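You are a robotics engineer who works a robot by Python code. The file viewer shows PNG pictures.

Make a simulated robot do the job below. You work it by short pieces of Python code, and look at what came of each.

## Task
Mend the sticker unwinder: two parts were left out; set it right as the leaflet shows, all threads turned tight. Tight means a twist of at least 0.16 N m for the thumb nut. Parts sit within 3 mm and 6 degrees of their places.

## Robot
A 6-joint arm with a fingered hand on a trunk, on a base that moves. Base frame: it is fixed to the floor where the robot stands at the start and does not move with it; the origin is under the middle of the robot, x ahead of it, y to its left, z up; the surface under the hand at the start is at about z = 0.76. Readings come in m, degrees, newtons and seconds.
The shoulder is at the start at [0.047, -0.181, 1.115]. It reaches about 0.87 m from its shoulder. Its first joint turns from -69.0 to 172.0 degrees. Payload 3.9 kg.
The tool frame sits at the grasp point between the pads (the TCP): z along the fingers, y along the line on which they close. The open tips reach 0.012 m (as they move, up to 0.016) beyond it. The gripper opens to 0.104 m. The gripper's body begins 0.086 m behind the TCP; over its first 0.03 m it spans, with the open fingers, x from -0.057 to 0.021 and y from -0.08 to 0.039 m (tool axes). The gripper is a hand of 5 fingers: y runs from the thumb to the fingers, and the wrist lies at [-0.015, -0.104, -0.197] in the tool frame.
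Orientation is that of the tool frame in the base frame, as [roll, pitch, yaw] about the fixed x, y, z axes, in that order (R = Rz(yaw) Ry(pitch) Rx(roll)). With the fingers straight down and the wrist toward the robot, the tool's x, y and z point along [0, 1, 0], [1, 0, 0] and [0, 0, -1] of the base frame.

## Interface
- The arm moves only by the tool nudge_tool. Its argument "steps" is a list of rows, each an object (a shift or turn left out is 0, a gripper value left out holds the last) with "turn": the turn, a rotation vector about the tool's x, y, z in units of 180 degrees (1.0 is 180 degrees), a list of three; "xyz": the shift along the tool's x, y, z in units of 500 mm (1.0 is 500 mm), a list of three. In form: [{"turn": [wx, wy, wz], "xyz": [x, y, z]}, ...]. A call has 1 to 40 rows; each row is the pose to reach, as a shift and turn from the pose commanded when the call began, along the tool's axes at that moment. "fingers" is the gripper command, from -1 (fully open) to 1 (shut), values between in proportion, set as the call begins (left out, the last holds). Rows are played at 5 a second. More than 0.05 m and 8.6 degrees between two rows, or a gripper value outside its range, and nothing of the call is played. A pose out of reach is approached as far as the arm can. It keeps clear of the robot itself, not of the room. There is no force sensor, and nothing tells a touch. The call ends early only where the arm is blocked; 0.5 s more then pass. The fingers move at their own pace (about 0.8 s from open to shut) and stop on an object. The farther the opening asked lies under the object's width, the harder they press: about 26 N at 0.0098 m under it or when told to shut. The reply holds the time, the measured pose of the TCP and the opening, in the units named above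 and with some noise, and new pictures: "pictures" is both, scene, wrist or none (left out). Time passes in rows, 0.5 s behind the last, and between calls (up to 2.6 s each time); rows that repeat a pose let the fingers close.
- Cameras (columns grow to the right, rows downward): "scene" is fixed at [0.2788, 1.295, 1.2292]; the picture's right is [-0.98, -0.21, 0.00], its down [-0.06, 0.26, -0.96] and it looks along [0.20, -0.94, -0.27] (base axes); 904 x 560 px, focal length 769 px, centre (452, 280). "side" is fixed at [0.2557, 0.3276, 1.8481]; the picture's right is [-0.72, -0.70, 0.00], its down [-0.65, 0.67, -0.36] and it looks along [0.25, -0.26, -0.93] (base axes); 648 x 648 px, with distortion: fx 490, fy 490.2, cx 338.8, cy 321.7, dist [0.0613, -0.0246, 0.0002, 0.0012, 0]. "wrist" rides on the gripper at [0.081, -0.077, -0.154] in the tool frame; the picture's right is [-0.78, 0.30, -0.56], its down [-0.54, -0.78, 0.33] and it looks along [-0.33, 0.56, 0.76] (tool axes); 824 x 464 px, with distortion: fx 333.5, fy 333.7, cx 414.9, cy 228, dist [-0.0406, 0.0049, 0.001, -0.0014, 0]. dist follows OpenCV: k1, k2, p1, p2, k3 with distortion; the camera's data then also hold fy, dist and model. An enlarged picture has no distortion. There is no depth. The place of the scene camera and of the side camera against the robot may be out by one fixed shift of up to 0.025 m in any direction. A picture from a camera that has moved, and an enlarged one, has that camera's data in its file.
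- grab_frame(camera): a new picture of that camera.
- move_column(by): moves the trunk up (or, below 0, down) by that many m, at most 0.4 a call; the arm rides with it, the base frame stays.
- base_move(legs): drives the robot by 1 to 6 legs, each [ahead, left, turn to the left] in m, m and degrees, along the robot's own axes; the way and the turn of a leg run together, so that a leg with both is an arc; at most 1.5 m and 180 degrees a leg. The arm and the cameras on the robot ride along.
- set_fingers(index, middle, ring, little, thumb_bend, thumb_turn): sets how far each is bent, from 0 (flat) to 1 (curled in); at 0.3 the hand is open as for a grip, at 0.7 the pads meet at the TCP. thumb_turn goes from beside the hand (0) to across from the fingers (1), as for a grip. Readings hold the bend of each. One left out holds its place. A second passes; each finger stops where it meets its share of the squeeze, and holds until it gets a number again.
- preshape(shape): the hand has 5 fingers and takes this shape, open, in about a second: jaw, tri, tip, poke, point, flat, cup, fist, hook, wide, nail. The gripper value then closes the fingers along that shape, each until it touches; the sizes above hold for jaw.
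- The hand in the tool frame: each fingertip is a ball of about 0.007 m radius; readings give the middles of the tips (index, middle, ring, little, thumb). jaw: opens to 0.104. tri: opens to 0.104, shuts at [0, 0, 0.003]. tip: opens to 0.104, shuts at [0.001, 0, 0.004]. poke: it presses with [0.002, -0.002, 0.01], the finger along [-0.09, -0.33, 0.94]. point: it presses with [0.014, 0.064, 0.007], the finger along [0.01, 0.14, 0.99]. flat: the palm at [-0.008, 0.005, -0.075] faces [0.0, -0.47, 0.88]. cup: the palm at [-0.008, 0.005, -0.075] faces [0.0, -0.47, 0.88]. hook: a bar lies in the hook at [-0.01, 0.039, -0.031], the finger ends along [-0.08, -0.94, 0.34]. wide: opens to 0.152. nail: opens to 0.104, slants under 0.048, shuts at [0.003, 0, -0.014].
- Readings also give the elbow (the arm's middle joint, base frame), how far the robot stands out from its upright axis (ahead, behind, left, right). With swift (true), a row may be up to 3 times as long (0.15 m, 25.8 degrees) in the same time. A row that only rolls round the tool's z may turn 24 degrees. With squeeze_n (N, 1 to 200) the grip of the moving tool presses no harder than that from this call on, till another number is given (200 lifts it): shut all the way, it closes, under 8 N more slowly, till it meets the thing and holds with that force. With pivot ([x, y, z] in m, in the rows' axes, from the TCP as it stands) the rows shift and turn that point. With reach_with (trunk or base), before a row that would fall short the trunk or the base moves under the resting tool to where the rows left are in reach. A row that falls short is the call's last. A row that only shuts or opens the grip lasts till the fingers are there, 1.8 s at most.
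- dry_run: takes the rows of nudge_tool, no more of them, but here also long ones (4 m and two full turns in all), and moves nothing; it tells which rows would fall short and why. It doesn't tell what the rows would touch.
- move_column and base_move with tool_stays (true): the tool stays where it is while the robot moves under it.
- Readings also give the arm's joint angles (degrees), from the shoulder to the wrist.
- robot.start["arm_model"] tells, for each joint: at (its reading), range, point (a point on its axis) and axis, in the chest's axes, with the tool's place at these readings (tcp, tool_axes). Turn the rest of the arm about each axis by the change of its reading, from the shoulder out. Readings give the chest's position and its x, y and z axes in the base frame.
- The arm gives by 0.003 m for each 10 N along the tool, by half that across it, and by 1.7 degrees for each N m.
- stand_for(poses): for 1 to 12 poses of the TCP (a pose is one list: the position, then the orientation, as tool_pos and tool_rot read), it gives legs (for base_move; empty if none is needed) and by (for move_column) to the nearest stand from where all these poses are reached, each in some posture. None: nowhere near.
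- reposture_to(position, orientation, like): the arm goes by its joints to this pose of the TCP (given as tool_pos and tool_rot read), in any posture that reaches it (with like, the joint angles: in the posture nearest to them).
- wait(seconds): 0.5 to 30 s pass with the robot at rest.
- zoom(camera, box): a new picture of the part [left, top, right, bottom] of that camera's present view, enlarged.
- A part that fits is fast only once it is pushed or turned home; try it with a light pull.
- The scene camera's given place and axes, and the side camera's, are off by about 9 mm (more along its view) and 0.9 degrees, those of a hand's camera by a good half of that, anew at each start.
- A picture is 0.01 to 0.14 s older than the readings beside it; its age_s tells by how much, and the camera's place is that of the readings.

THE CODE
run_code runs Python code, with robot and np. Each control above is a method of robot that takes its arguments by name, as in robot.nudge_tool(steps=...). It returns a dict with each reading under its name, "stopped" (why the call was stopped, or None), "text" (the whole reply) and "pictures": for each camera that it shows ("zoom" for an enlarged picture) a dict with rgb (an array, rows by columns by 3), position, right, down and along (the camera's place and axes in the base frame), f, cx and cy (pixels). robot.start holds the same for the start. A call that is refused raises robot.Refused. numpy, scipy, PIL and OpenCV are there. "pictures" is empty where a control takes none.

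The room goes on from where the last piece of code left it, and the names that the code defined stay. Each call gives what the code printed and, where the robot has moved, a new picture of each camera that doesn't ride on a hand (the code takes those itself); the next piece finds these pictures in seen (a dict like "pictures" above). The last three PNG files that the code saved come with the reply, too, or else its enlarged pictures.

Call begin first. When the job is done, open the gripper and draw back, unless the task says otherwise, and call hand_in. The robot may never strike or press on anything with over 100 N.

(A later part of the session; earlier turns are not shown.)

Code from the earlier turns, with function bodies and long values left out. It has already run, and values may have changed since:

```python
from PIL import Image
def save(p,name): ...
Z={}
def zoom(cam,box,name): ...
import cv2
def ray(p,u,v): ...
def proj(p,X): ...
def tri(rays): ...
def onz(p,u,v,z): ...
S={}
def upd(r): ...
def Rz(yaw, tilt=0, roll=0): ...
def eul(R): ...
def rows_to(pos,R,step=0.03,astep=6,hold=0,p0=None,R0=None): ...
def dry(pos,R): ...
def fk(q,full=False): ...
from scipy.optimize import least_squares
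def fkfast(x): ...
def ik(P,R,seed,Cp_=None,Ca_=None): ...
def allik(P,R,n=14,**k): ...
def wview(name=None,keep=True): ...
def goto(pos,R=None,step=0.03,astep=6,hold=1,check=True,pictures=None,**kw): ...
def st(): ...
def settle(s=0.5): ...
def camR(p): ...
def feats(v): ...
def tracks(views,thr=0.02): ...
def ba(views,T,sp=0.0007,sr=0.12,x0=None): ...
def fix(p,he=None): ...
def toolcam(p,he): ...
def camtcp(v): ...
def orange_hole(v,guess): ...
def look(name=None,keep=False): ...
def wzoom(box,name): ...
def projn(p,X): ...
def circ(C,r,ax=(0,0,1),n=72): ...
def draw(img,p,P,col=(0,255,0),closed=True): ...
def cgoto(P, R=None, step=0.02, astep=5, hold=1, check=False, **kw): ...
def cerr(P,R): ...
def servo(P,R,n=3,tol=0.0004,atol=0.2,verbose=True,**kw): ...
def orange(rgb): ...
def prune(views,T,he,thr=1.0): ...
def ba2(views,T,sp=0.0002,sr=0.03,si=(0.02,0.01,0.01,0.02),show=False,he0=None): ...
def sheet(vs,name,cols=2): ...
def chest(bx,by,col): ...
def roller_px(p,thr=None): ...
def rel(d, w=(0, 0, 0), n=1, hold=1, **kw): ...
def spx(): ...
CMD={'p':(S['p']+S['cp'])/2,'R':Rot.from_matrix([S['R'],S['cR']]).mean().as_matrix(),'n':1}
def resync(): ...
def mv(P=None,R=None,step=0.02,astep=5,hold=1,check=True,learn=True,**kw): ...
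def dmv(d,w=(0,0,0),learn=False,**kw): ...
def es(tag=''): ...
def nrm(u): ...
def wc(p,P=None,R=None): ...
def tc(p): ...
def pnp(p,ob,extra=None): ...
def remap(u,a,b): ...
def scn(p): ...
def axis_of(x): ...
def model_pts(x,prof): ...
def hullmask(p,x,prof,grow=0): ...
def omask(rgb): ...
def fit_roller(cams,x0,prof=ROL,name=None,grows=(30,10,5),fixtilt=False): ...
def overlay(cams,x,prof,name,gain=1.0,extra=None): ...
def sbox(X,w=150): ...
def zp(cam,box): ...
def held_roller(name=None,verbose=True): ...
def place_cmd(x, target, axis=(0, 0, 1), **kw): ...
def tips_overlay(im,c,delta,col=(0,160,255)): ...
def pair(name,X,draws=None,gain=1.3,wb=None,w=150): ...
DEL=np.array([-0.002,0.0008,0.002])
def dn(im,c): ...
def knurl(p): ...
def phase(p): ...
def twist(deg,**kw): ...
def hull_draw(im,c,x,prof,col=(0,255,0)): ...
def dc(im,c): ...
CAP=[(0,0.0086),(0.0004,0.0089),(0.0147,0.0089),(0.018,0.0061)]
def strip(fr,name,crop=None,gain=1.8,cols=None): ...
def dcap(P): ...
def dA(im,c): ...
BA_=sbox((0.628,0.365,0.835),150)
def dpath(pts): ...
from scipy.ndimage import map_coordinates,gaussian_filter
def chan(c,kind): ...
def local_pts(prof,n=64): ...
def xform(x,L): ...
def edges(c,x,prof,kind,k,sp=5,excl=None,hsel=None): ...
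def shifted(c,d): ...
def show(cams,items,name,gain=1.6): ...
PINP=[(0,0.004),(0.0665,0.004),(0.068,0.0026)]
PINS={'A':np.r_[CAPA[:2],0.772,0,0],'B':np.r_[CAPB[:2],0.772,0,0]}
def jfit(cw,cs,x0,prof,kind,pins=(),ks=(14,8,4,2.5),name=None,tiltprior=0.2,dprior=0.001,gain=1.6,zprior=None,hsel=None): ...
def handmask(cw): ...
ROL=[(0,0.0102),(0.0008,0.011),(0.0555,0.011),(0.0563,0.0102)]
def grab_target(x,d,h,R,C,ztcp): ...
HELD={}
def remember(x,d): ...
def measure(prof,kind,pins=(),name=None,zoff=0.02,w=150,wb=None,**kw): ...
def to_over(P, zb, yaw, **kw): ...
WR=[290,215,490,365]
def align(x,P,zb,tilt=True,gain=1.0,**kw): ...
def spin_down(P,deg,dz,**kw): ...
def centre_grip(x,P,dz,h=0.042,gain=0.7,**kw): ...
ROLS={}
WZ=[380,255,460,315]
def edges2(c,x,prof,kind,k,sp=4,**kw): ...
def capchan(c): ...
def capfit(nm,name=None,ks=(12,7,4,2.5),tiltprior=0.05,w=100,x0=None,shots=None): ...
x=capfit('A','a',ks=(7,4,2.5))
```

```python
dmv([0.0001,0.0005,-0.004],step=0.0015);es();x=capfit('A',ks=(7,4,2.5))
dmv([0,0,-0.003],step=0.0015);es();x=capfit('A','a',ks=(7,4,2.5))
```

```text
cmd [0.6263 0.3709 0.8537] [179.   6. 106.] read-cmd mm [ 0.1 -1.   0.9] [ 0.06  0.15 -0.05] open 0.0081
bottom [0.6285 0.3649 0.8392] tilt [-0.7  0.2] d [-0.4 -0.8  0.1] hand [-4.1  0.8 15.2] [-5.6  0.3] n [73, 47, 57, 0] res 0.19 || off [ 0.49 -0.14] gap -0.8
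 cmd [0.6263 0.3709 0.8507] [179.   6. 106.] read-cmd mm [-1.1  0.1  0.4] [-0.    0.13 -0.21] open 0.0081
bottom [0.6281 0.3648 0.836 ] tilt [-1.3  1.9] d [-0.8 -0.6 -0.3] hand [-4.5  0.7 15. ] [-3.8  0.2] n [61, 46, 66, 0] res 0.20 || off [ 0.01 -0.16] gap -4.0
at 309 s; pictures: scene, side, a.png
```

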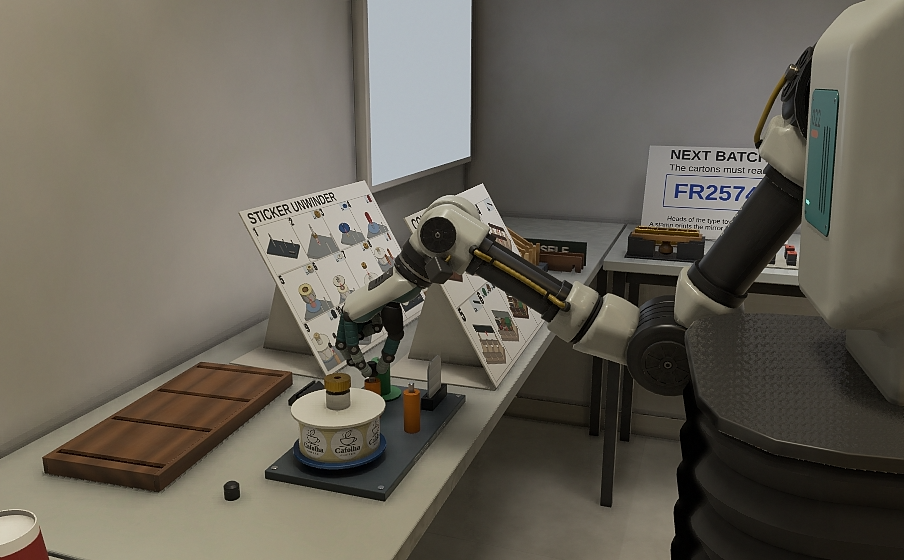

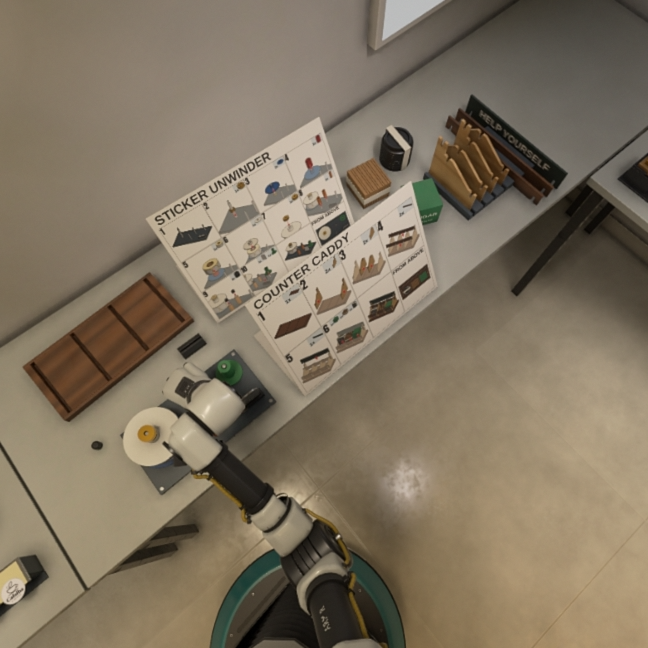

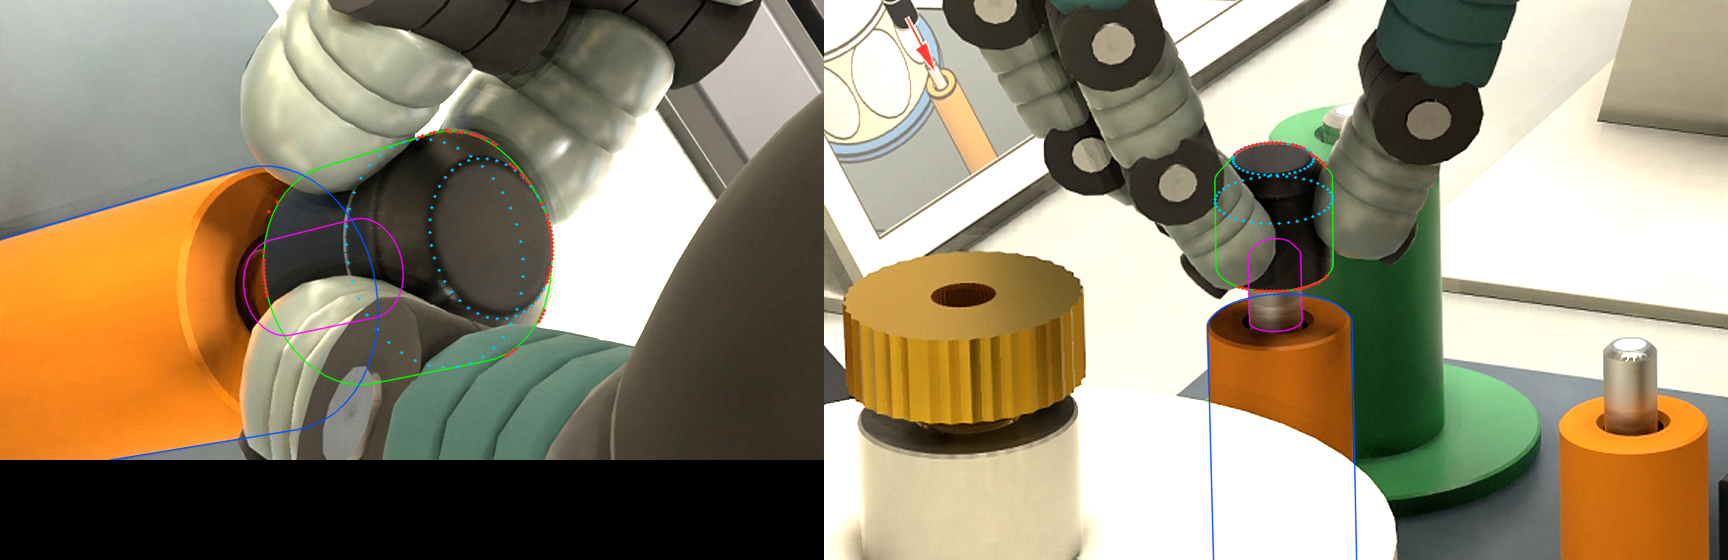

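```python
dmv([0.0002,-0.0002,-0.003],step=0.0015);es();x=capfit('A',ks=(7,4,2.5))
dmv([0,0,-0.0025],step=0.0015);es();x=capfit('A',ks=(7,4,2.5))
dmv([0,0,-0.002],step=0.001);es();x=capfit('A','a',ks=(7,4,2.5))
```

```text
cmd [0.6265 0.3707 0.8477] [179.   6. 106.] read-cmd mm [-0.5 -0.8 -0.4] [ 0.1   0.16 -0.06] open 0.0081
bottom [0.6287 0.3645 0.8328] tilt [-1.9  1.2] d [-0.8 -0.5  0. ] hand [-4.7  1.1 15.5] [-4.4 -0.5] n [55, 38, 59, 0] res 0.22 || off [ 0.55 -0.39] gap -7.2
 cmd [0.6265 0.3707 0.8452] [179.   6. 106.] read-cmd mm [-0.5 -0.1  0.5] [ 0.04  0.13 -0.15] open 0.0081
bottom [0.6289 0.3648 0.8308] tilt [-3.5  0.3] d [-0.7 -0.5  0.2] hand [-4.5  1.2 15.2] [-4.8 -2.3] n [49, 21, 59, 0] res 0.22 || off [ 0.38 -0.19] gap -9.2
 cmd [0.6265 0.3707 0.8432] [179.   6. 106.] read-cmd mm [-0.7 -0.8  0.3] [ 0.06  0.13 -0.09] open 0.0081
bottom [0.6286 0.3655 0.8285] tilt [-2.6 -2.9] d [-0.5 -0.8 -0.6] hand [-3.4  1.  14.7] [-8.1 -2.4] n [60, 17, 63, 0] res 0.21 || off [ 0.11 -0.16] gap -11.5
at 311 s; pictures: scene, side, a.png
```

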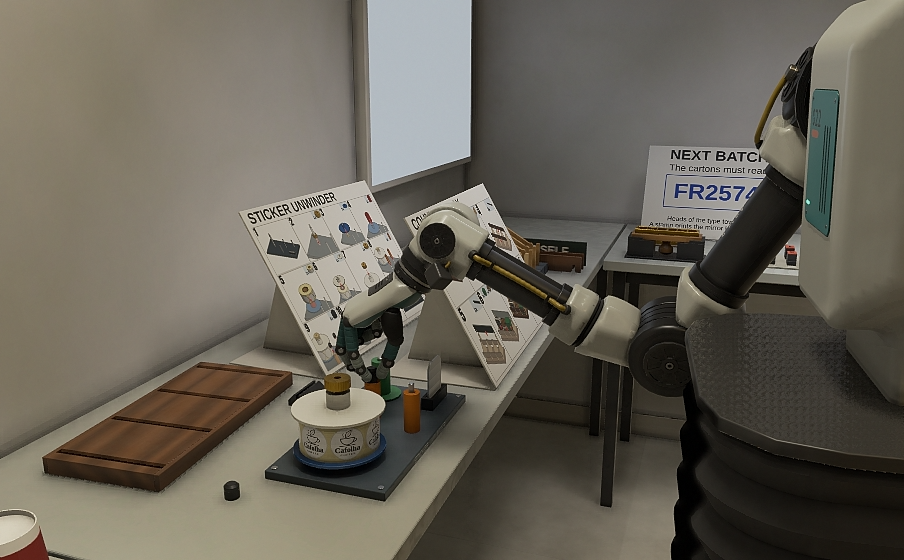

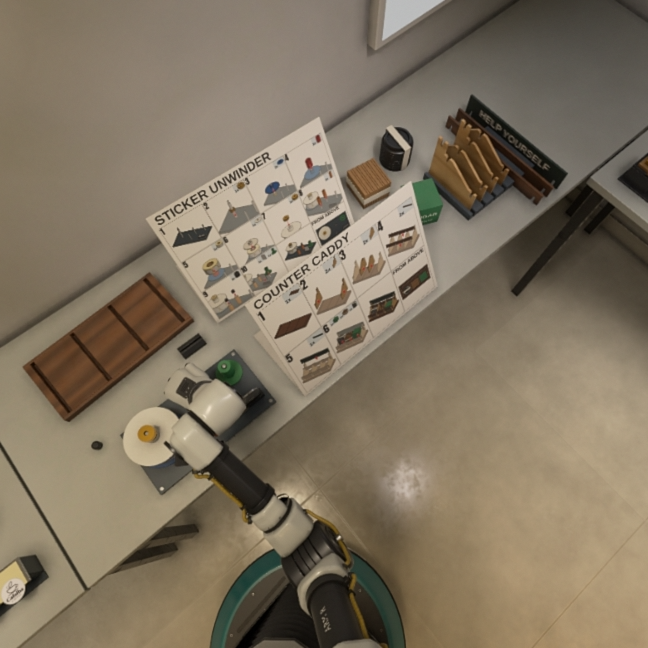

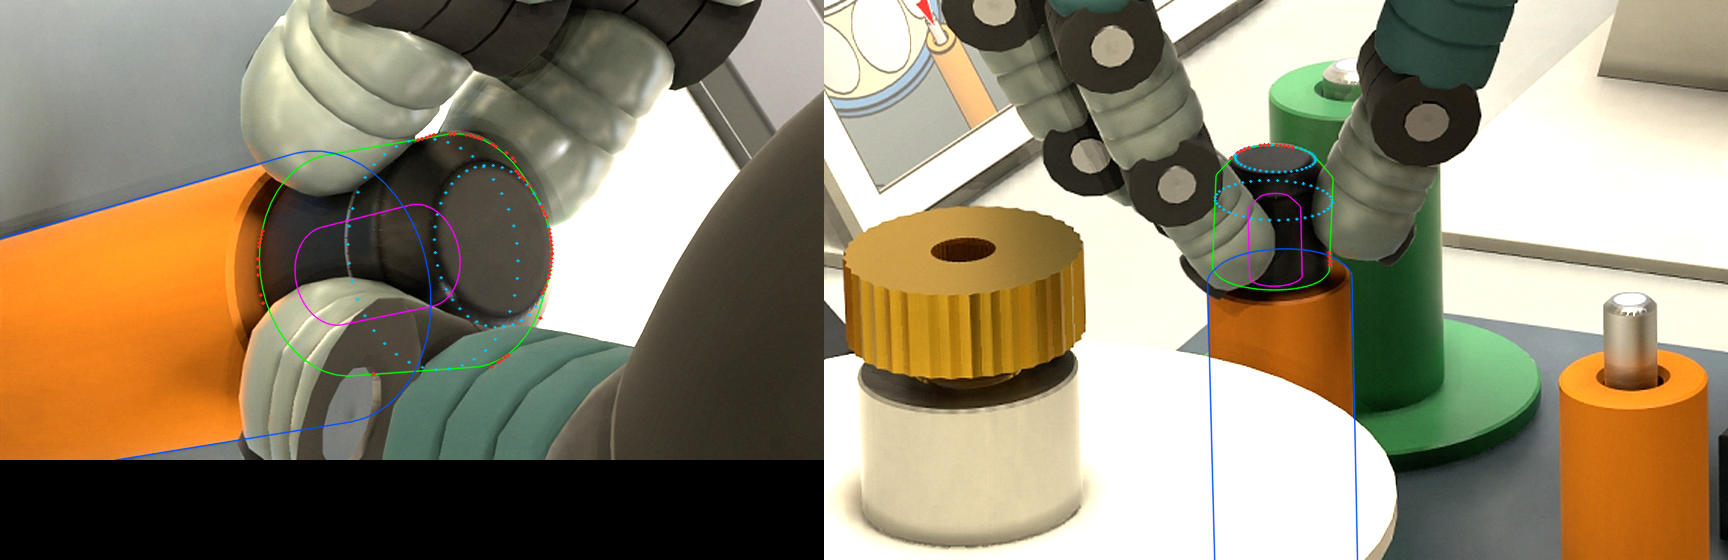

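```python
def captop(nm,p=None):
    # height of the cap's top, from the upper edge of its top face in the scene view
    c=scn(zp('scene',[300,350,450,443]) if p is None else p);g=cv2.GaussianBlur(c['rgb'].astype(np.float32),(0,0),0.8)
    P=np.r_[PINS[nm][:2],0.8464];u=projn(c,circ(P,0.0061));i=u[:,1].argmin();u0=u[i]
    ys=np.arange(u0[1]-16,u0[1]+12,0.25)
    pr=np.mean([np.stack([map_coordinates(g[...,k],[ys,np.full(len(ys),u0[0]+dx)],order=1) for k in range(3)],1) for dx in (-6,-3,0,3,6)],0)
    gr=np.linalg.norm(np.gradient(pr,axis=0),axis=1);j=gr.argmax();w_=gr[max(j-6,0):j+7]**2;y=(ys[max(j-6,0):j+7]*w_).sum()/w_.sum()
    dpx=(proj(c,P+[0,0,0.001])-proj(c,P))[1]
    return round((y-u0[1])/dpx,2)
Z0={nm:captop(nm,Z['sc1']) for nm in 'AB'};print('start',Z0)
print('now',captop('A')-Z0['A'])
mv(hold=3,fingers=1,squeeze_n=16);es();print(captop('A')-Z0['A'])
for i in range(3):
    dmv([0,0,-0.0015],step=0.001);es();print(captop('A')-Z0['A'])
x=capfit('A','a',ks=(7,4,2.5))
```

```text
start {'A': np.float64(-0.05), 'B': np.float64(0.65)}
now 0.020000000000000004
 cmd [0.6265 0.3707 0.8432] [179.   6. 106.] read-cmd mm [-0.8 -1.1  0.2] [-0.    0.13 -0.14] open 0.0075
0.07
 cmd [0.6265 0.3707 0.8417] [179.   6. 106.] read-cmd mm [-0.5 -1.3  1.2] [-0.01  0.11 -0.15] open 0.0074
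-0.09999999999999999
 cmd [0.6265 0.3707 0.8402] [179.   6. 106.] read-cmd mm [ 0.8 -1.3  2.5] [-0.01  0.09 -0.15] open 0.0075
-0.15999999999999998
 cmd [0.6265 0.3707 0.8387] [179.   6. 106.] read-cmd mm [0.1 0.4 3. ] [ 0.01  0.05 -0.17] open 0.0076
-0.12000000000000001
bottom [0.6299 0.3649 0.8252] tilt [-1.5 -4.6] d [ 0.4 -1.2  0.2] hand [-3.7  1.4 14.2] [-10.   -1.7] n [59, 15, 80, 0] res 0.14 || off [ 1.52 -1.3 ] gap -14.8
at 314 s; pictures: scene, side, a.png
```

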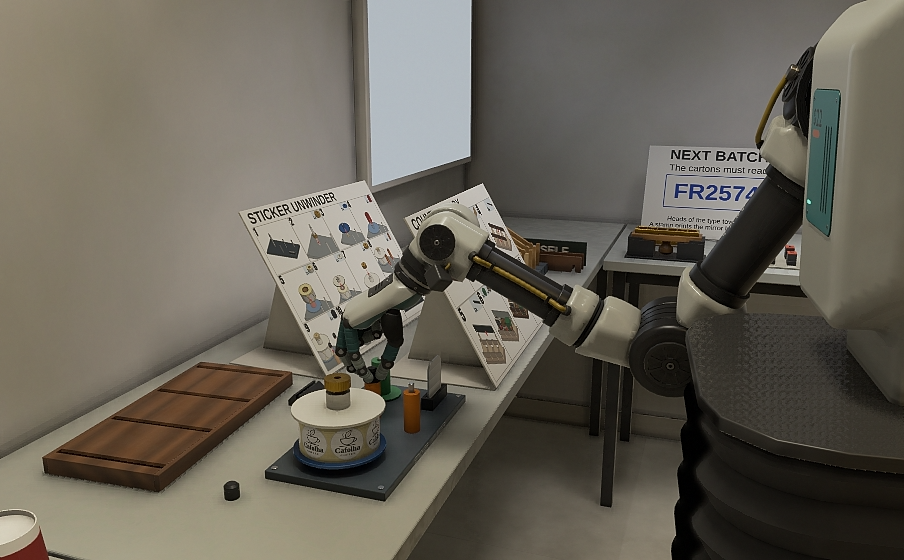

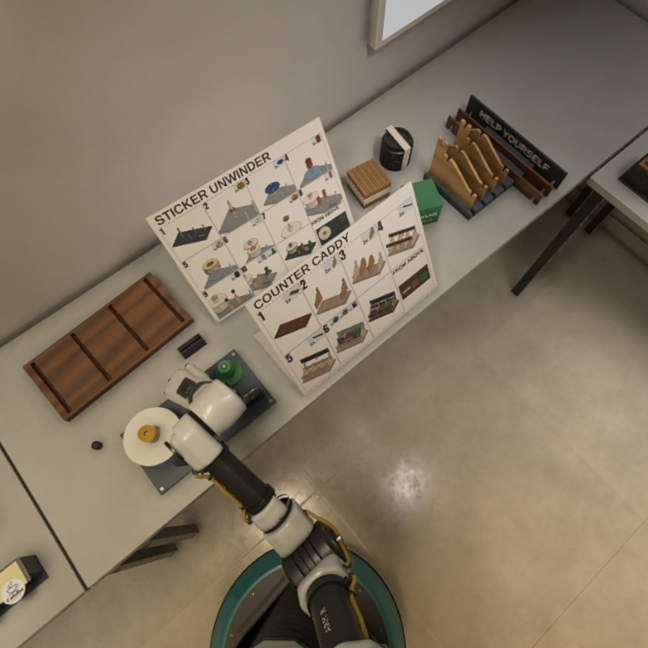

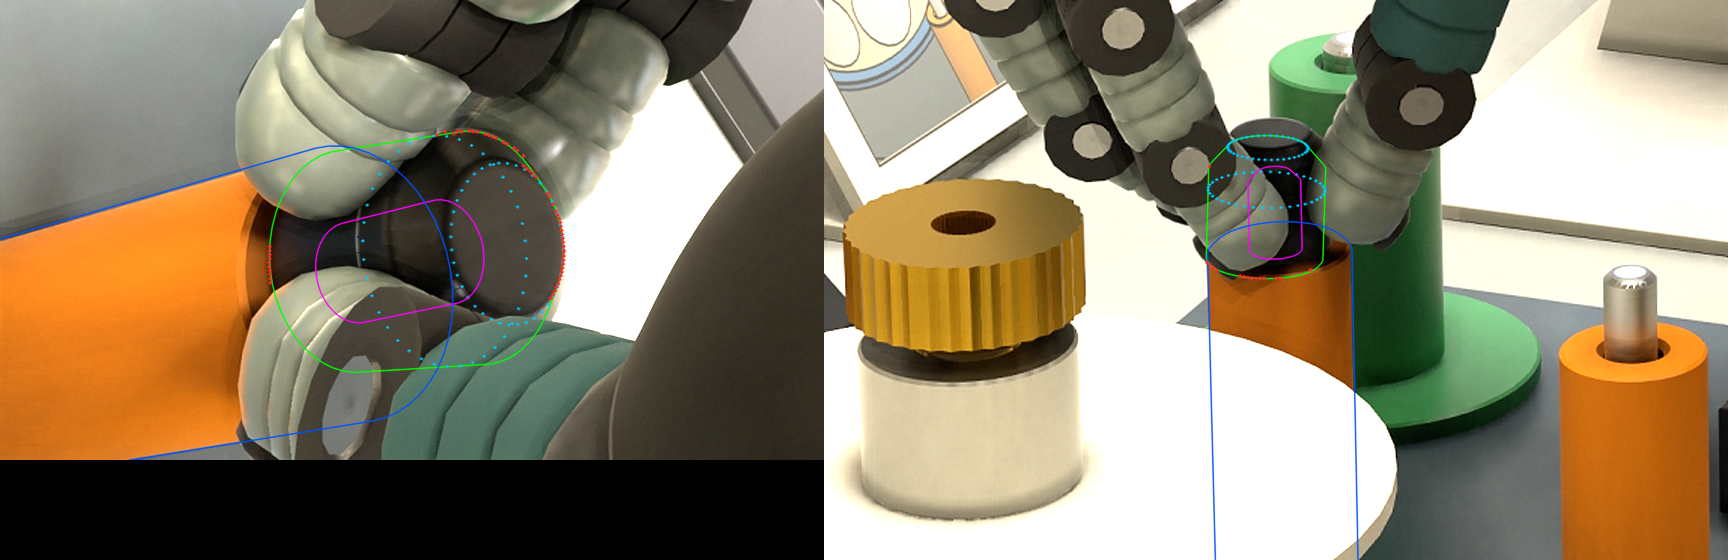

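```python
dmv([0,0,0.003],step=0.0015);es();print(captop('A')-Z0['A'])
fr=[zp('scene',BA_)]
for i in range(3):
    dmv([0,0,0.001],step=0.001);es();h=captop('A')-Z0['A'];print(h);fr.append(zp('scene',BA_))
    if h>0.6: break
strip(fr,'a',(300,100,620,420))
```

```text
cmd [0.6265 0.3707 0.8417] [179.   6. 106.] read-cmd mm [-0.3 -0.1  0.2] [ 0.08  0.18 -0.09] open 0.0075
-0.15000000000000002
 cmd [0.6265 0.3707 0.8427] [179.   6. 106.] read-cmd mm [-0.7 -0.4 -0.8] [-0.    0.19 -0.16] open 0.0079
-0.19
 cmd [0.6265 0.3707 0.8437] [179.   6. 106.] read-cmd mm [-0.6 -0.2 -0.3] [-0.06  0.27 -0.1 ] open 0.0077
-0.039999999999999994
 cmd [0.6265 0.3707 0.8447] [179.   6. 106.] read-cmd mm [-0.2 -0.9 -1.3] [-0.01  0.36 -0.13] open 0.0072
0.92
at 318 s; pictures: scene, side, a.png
```

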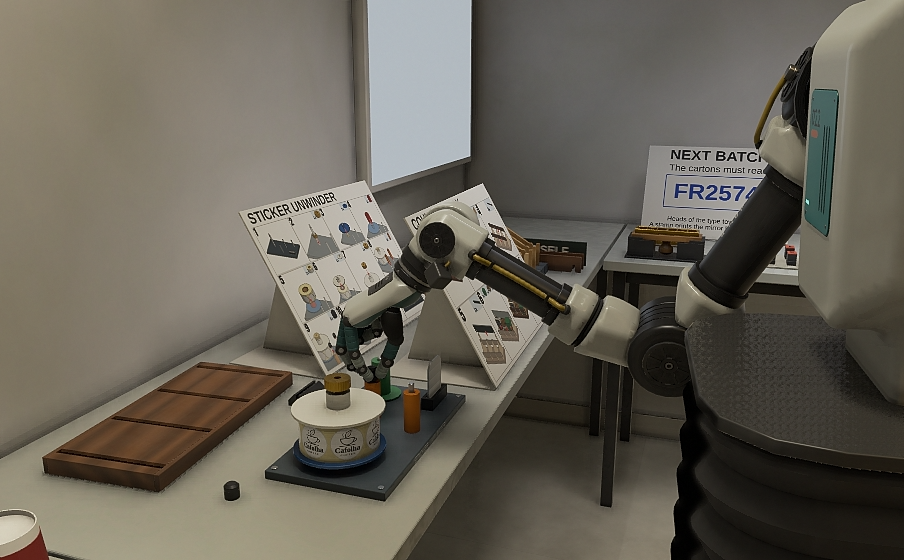

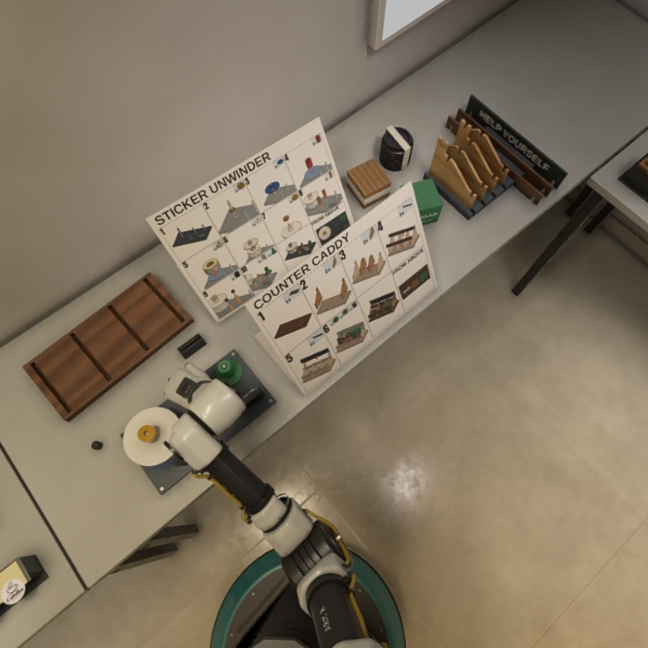

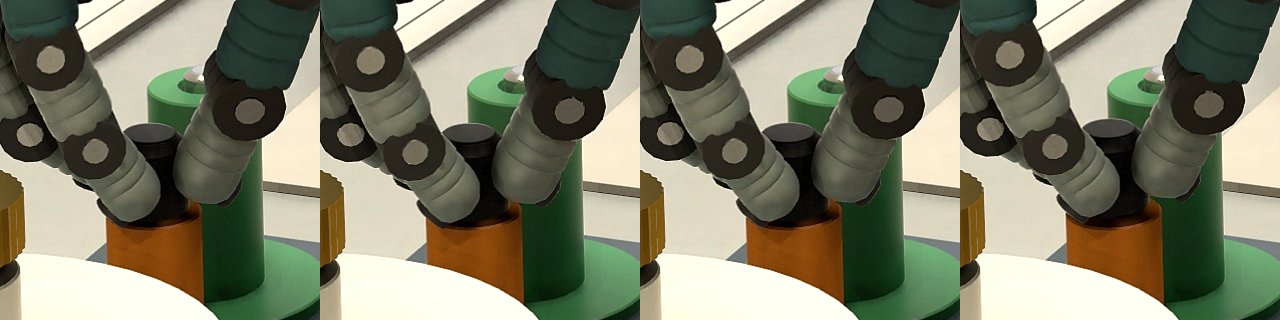

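```python
dmv([0,0,-0.003],step=0.0015);es();print(captop('A')-Z0['A'])
mv(hold=4,fingers=0.4,squeeze_n=12);es();print(captop('A')-Z0['A'])
mv(CMD['p']+[0,0,0.05],step=0.01);es();print(captop('A')-Z0['A'])
mv(np.r_[PINS['A'][:2],0.90],Rz(108));es()
r=upd(robot.preshape(shape='poke'));print(r['text'])
r=mv(hold=5,fingers=1,squeeze_n=200);print(r['fingertips'],r['bend'])
def dp(im,c):
    Xf=CMD['p']+CMD['R']@(np.array(S['r']['fingertips'][0])+DEL);u=proj(c,Xf);rad=0.007*c['f']/((Xf-c['position'])@c['along'])
    cv2.circle(im,(int(u[0]*16),int(u[1]*16)),int(rad*16),(0,160,255),1,cv2.LINE_AA,4)
    for nm in 'AB': hull_draw(im,c,np.r_[PINS[nm][:2],0.8284,0,0],CAP)
cw,cs=pair('a',(0.628,0.365,0.88),dp,gain=1.6,wb=WR)
```

```text
cmd [0.6265 0.3707 0.8417] [179.   6. 106.] read-cmd mm [ 0.8 -0.4  1.7] [-0.01  0.23 -0.12] open 0.0075
-0.11
 cmd [0.6265 0.3707 0.8417] [179.   6. 106.] read-cmd mm [ 0.4 -0.   0.9] [ 0.    0.24 -0.07] open 0.0316
-0.15999999999999998
 cmd [0.6264 0.3707 0.8919] [179.1   6.  105.9] read-cmd mm [-0.5 -0.3  1.2] [ 0.05  0.2  -0.15] open 0.0316
-0.16999999999999998
 cmd [0.628  0.365  0.8999] [-180.   -0.  108.] read-cmd mm [ 0.  -0.5 -0.5] [0.08 0.11 0.2 ] open 0.0316
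t: 324.8
tool_pos: [0.6279, 0.3645, 0.8986]
tool_rot: [-179.9, -0.1, 108.2]
opening: 0.0
shape: poke
bend: [0.65, 0.91, 0.92, 0.92, 1.0, 0.93]
fingertips: [[0.0022, 0.0079, 0.0052], [-0.0088, -0.0027, -0.0453], [-0.0253, -0.0074, -0.0495], [-0.0387, -0.0096, -0.0552], [0.0106, 0.0003, -0.0374]]
joint angles: [29.6, 16.5, 0.0, 100.0, 27.0, -90.5, -11.8]
elbow: [0.2627, 0.3749, 0.9499]
trunk travel left (down, up): [-0.323, 0.134]
robot x, y, heading: [0.0667, 0.6533, 0.0]
stands out: [0.606, 0.324, 0.284, 0.373]
chest position: [0.0552, 0.6476, 1.2207]
chest axes: [[0.9988, -0.0021, -0.049], [0.0023, 1.0, 0.0027], [0.049, -0.0028, 0.9988]]
[[0.0016, 0.0012, 0.0033], [-0.009, -0.0041, -0.0471], [-0.0249, -0.0071, -0.0544], [-0.0371, -0.0085, -0.0619], [0.0055, -0.0031, -0.0402]] [0.71, 0.93, 0.95, 0.96, 1.0, 1.0]
at 326 s; pictures: scene, side, a.png
```

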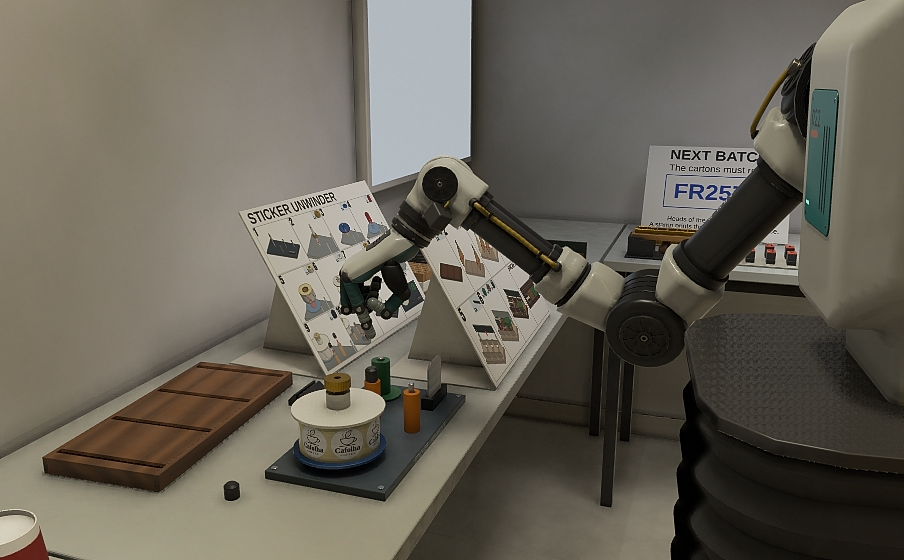

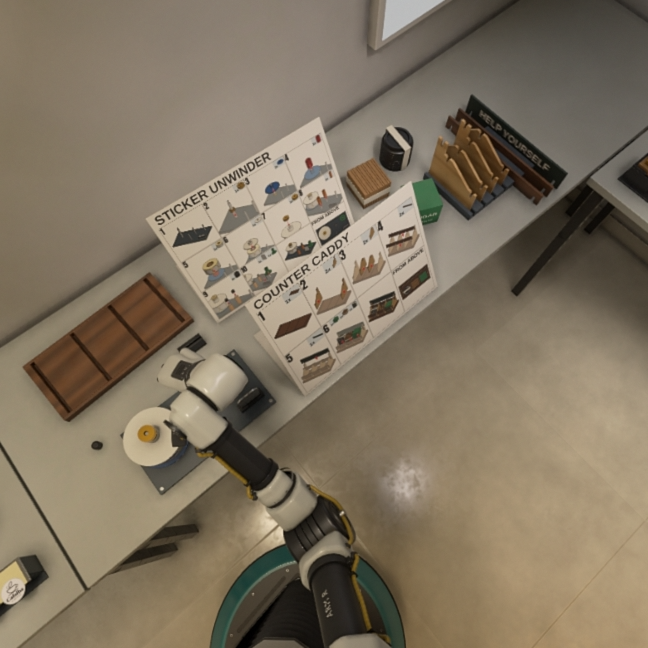

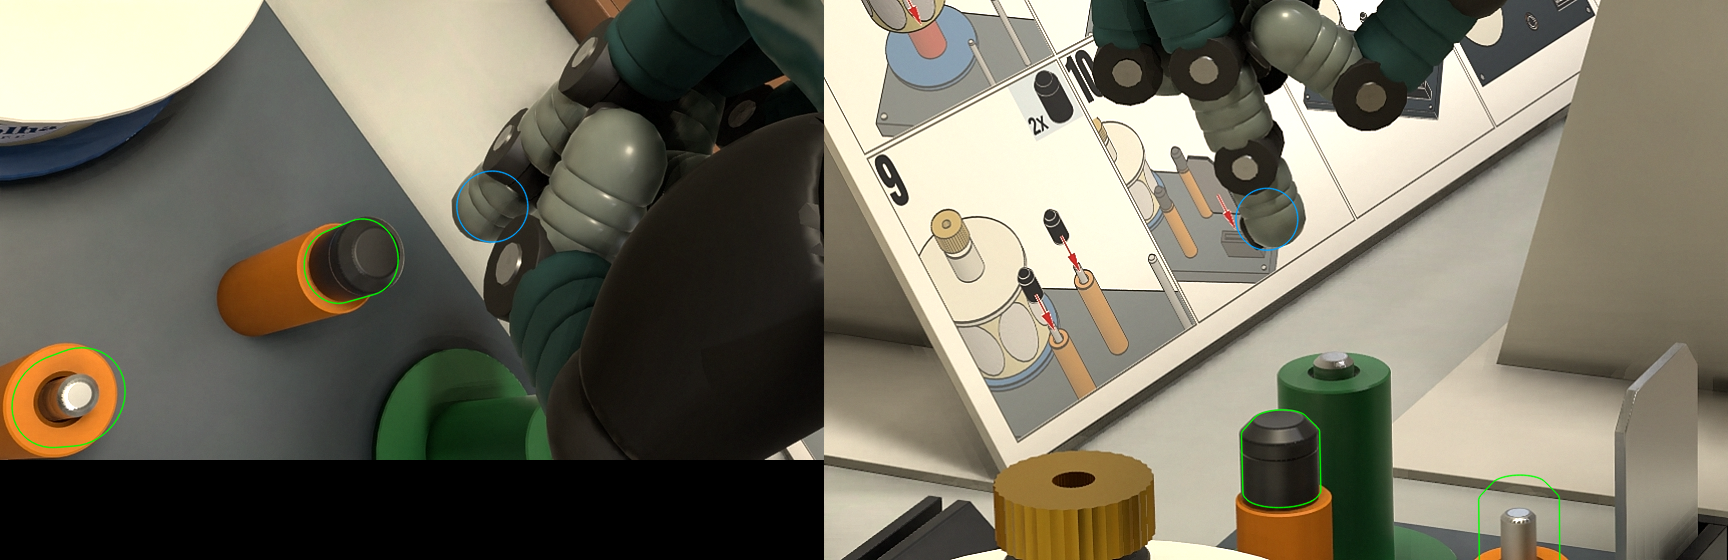

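```python
Rk=Rz(108);PK=np.array([0.0003,0.001,0])
def over_cap(nm,z,**kw): return mv(np.r_[PINS[nm][:2]+[0.0006,0],z]-Rk@PK,Rk,**kw)
over_cap('A',0.8615,step=0.01);es();settle()
cw,cs=pair('a',(0.628,0.365,0.85),dp,gain=1.8,wb=WZ,w=100)
fr=[zp('scene',BA_)]
for i in range(5):
    r=dmv([0,0,-0.002],step=0.001);es(str(np.array(r['fingertips'][0])*1000));fr.append(zp('scene',BA_))
strip(fr,'b',(320,20,600,380))
```

```text
cmd [0.6278 0.3645 0.8614] [-180.   -0.  108.] read-cmd mm [ 0.6  0.2 -0.6] [0.09 0.2  0.18] open 0.0
[1.6 1.2 3.3] cmd [0.6278 0.3645 0.8594] [-180.   -0.  108.] read-cmd mm [0.4 0.  1.4] [0.03 0.02 0.1 ] open 0.0
[1.6 1.2 3.3] cmd [0.6278 0.3645 0.8574] [-180.   -0.  108.] read-cmd mm [-0.3  1.  -0. ] [0.09 0.08 0.13] open 0.0
[ 1.9 -0.3  2.8] cmd [0.6278 0.3645 0.8554] [-180.   -0.  108.] read-cmd mm [-0.1  0.4  2.4] [ 0.13 -0.14  0.07] open 0.0
[ 1.9 -0.3  2.8] cmd [0.6278 0.3645 0.8534] [-180.   -0.  108.] read-cmd mm [0.7 0.4 4.7] [ 0.17 -0.23  0.07] open 0.0
[ 2.5 -0.6  3. ] cmd [0.6278 0.3645 0.8514] [-180.   -0.  108.] read-cmd mm [1.3 0.3 6.4] [ 0.05 -0.32  0.08] open 0.0
at 333 s; pictures: scene, side, a.png, b.png
```

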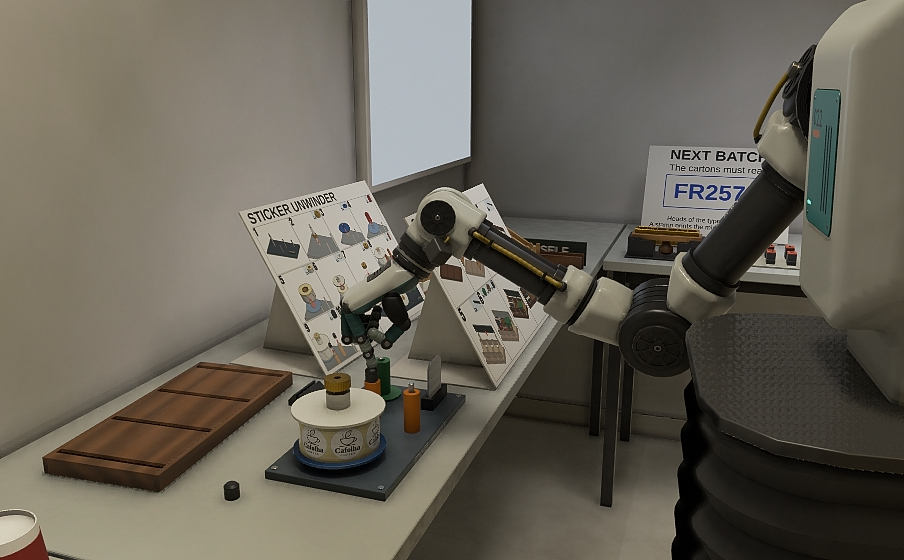

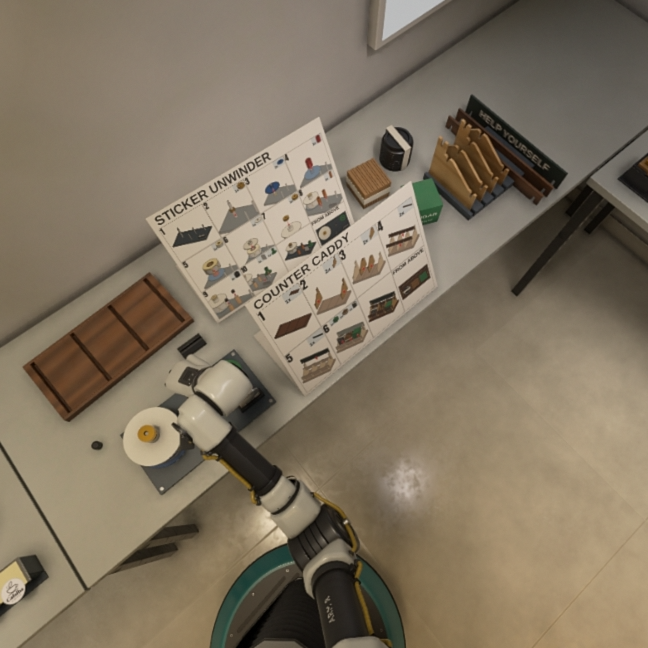

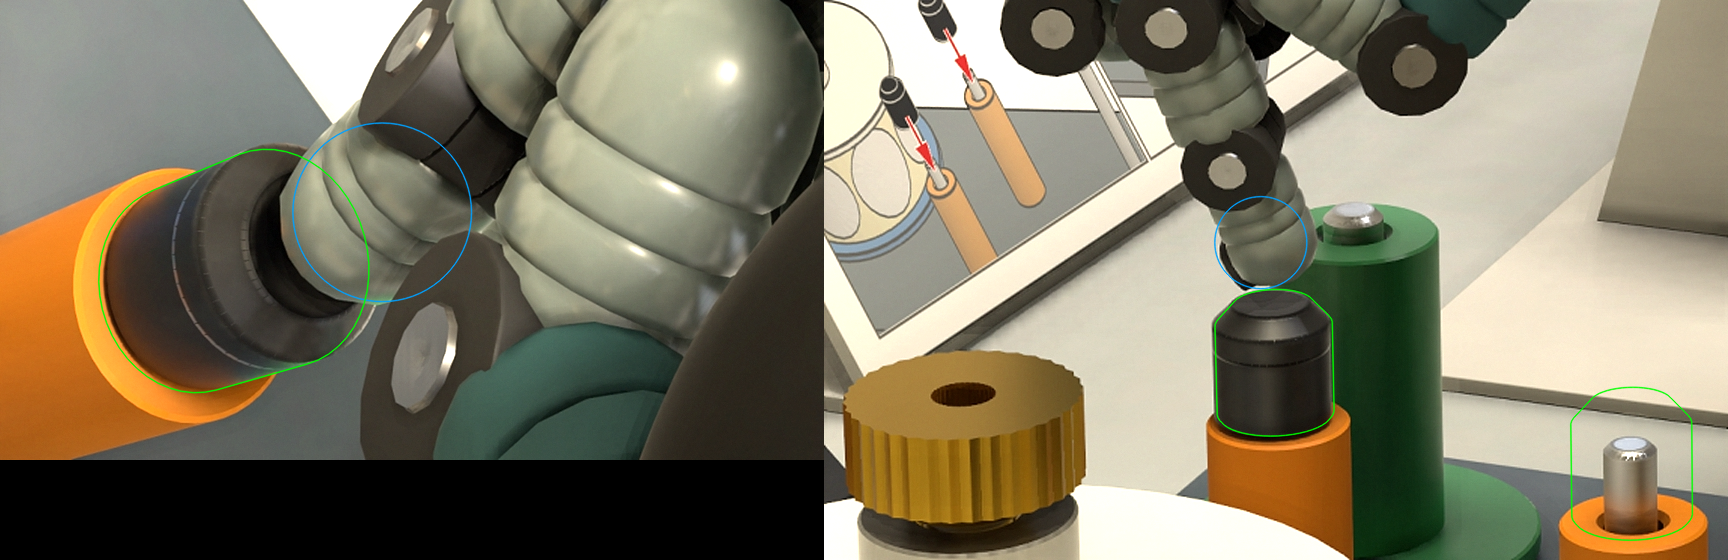

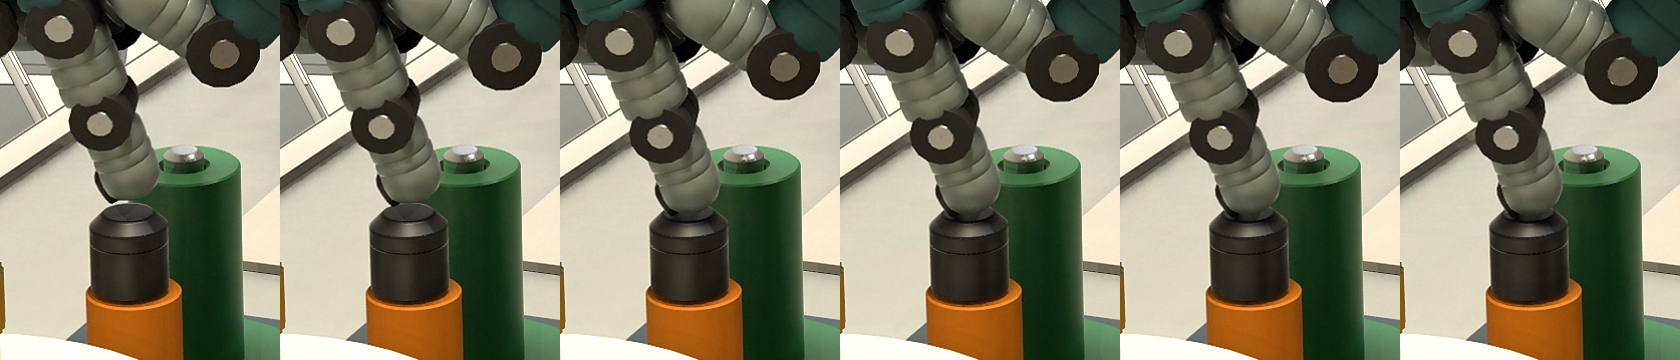

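```python
for i in range(2):
    r=dmv([0,0,-0.0015],step=0.001,hold=2);es(str(np.array(r['fingertips'][0])*1000))
strip([zp('scene',BA_)],'b',(320,20,600,380))
dmv([0,0,0.012],step=0.003);es()
over_cap('A',0.895,step=0.012);es();print(captop('A')-Z0['A'])
r=upd(robot.preshape(shape='tri'))
Rt=Rz(112)
def around_cap(nm,z,**kw): return mv(np.r_[PINS[nm][:2]+[0.0006,0],z]-Rt@np.array([-0.0028,0.0008,0]),Rt,**kw)
around_cap('A',0.89,fingers=0.4,squeeze_n=12,hold=4);es()
around_cap('A',0.8438,step=0.01);es();settle()
def dq(im,c):
    tips_overlay(im,c,DEL)
    for nm in 'AB': hull_draw(im,c,np.r_[PINS[nm][:2],0.8284,0,0],CAP)
cw,cs=pair('a',(0.628,0.365,0.84),dq,gain=1.6,wb=WR)
```

```text
[ 2.5 -0.8  3. ] cmd [0.6278 0.3645 0.8499] [-180.   -0.  108.] read-cmd mm [ 0.4 -0.1  8.1] [ 0.21 -0.51  0.07] open 0.0
[ 2.5 -0.8  3. ] cmd [0.6278 0.3645 0.8484] [-180.   -0.  108.] read-cmd mm [1.1 0.1 9.6] [ 0.24 -0.59  0.07] open 0.0
 cmd [0.6278 0.3645 0.8604] [-180.   -0.  108.] read-cmd mm [ 0.  -0.5  1. ] [0.05 0.15 0.06] open 0.0
 cmd [0.6278 0.3645 0.895 ] [-180.   -0.  108.] read-cmd mm [0.7 0.4 0.1] [0.08 0.12 0.07] open 0.0
-0.16999999999999998
 cmd [0.6267 0.3674 0.8902] [-180.    -0.   111.9] read-cmd mm [-0.4  0.2  0.9] [ 0.1   0.25 -0.37] open 0.0333
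 cmd [0.6267 0.3672 0.8436] [-180.    0.  112.] read-cmd mm [-0.7 -0.9 -1. ] [-0.06  0.07 -0.06] open 0.0299
at 342 s; pictures: scene, side, b.png, a.png
```

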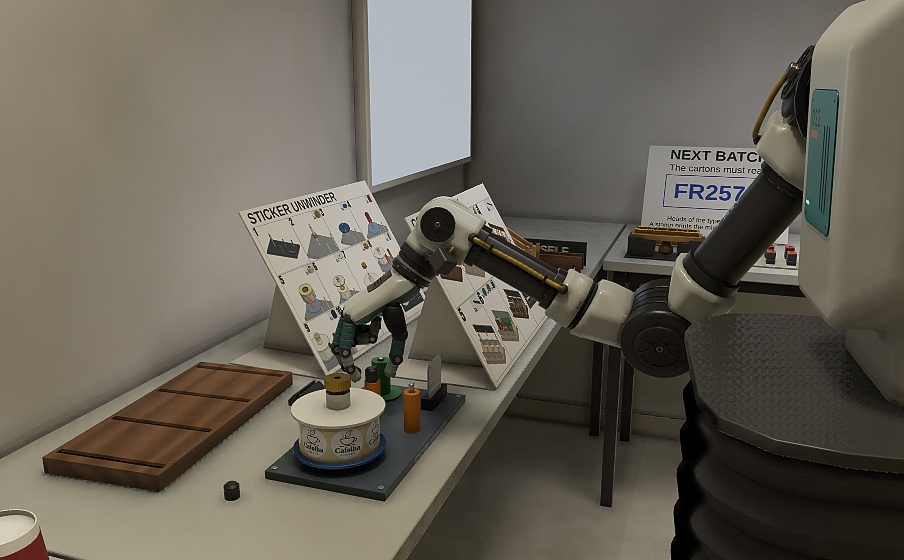

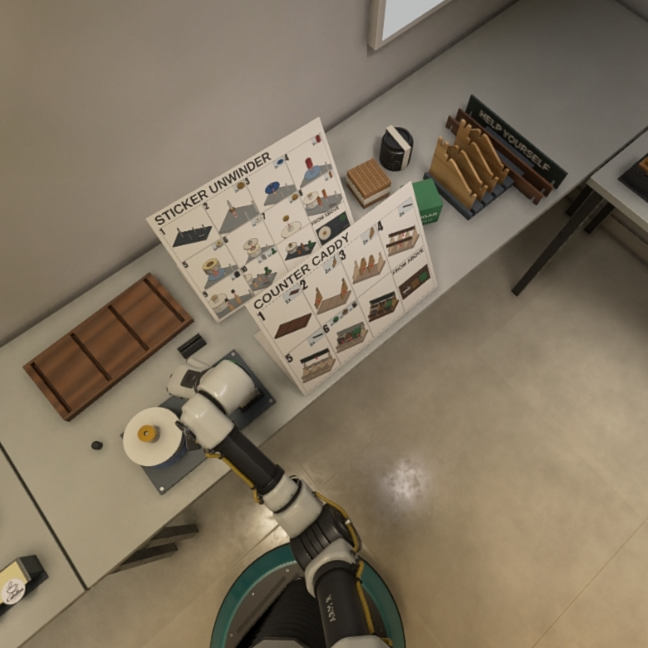

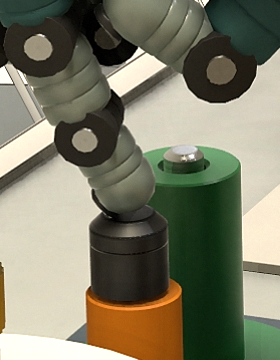

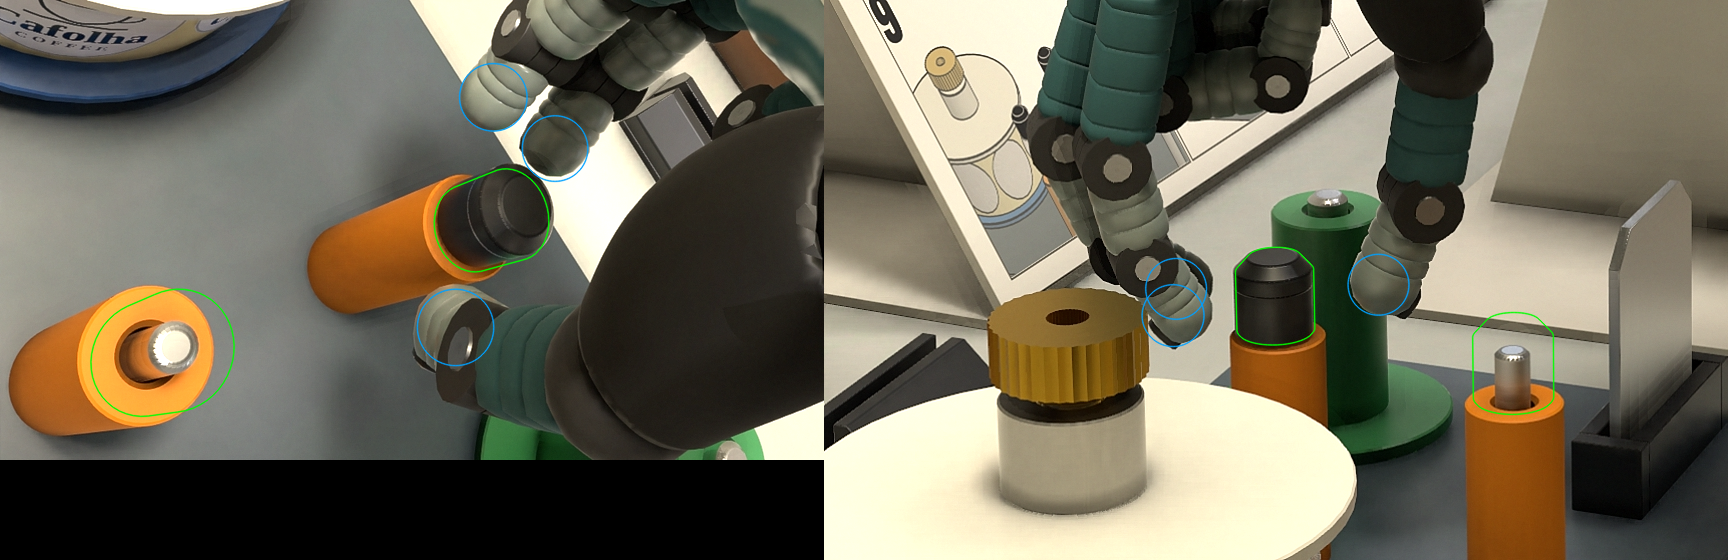

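```python
def pulltest(nm,box,sq=3,n=5):
    mv(hold=14,fingers=1,squeeze_n=sq);settle(1.0);es();print(np.array(S['r']['fingertips'])[[0,1,4]].ravel()*1000,captop(nm)-Z0[nm])
    fr=[zp('scene',box)]
    for i in range(n):
        dmv([0,0,0.001],step=0.001);h=captop(nm)-Z0[nm];es('%.2f'%h);fr.append(zp('scene',box))
        if h>0.6: break
    strip(fr,'a',(310,100,610,420))
pulltest('A',BA_)
```

```text
cmd [0.6267 0.3672 0.8436] [-180.    0.  112.] read-cmd mm [-0.5 -0.5 -0.9] [-0.05  0.06 -0.04] open 0.0105
[  8.   11.7   3.9  -9.2  14.4   5.1   0.2 -13.    2.7] -0.16999999999999998
-0.16 cmd [0.6267 0.3672 0.8446] [-180.    0.  112.] read-cmd mm [ 0.  -0.3 -0.1] [-0.03  0.01 -0.07] open 0.0104
-0.16 cmd [0.6267 0.3672 0.8456] [-180.    0.  112.] read-cmd mm [ 0.1 -0.3 -0.9] [-0.03 -0.   -0.07] open 0.0104
-0.16 cmd [0.6267 0.3672 0.8466] [-180.    0.  112.] read-cmd mm [ 0.  -0.4  0. ] [ 0.01  0.09 -0.15] open 0.0108
-0.17 cmd [0.6267 0.3672 0.8476] [-180.    0.  112.] read-cmd mm [ 0.  -0.5 -0.6] [-0.04  0.06 -0.15] open 0.0108
-0.16 cmd [0.6267 0.3672 0.8486] [-180.    0.  112.] read-cmd mm [ 0.5 -0.3  0.2] [-0.06  0.01 -0.06] open 0.0108
at 351 s; pictures: scene, side, a.png
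```

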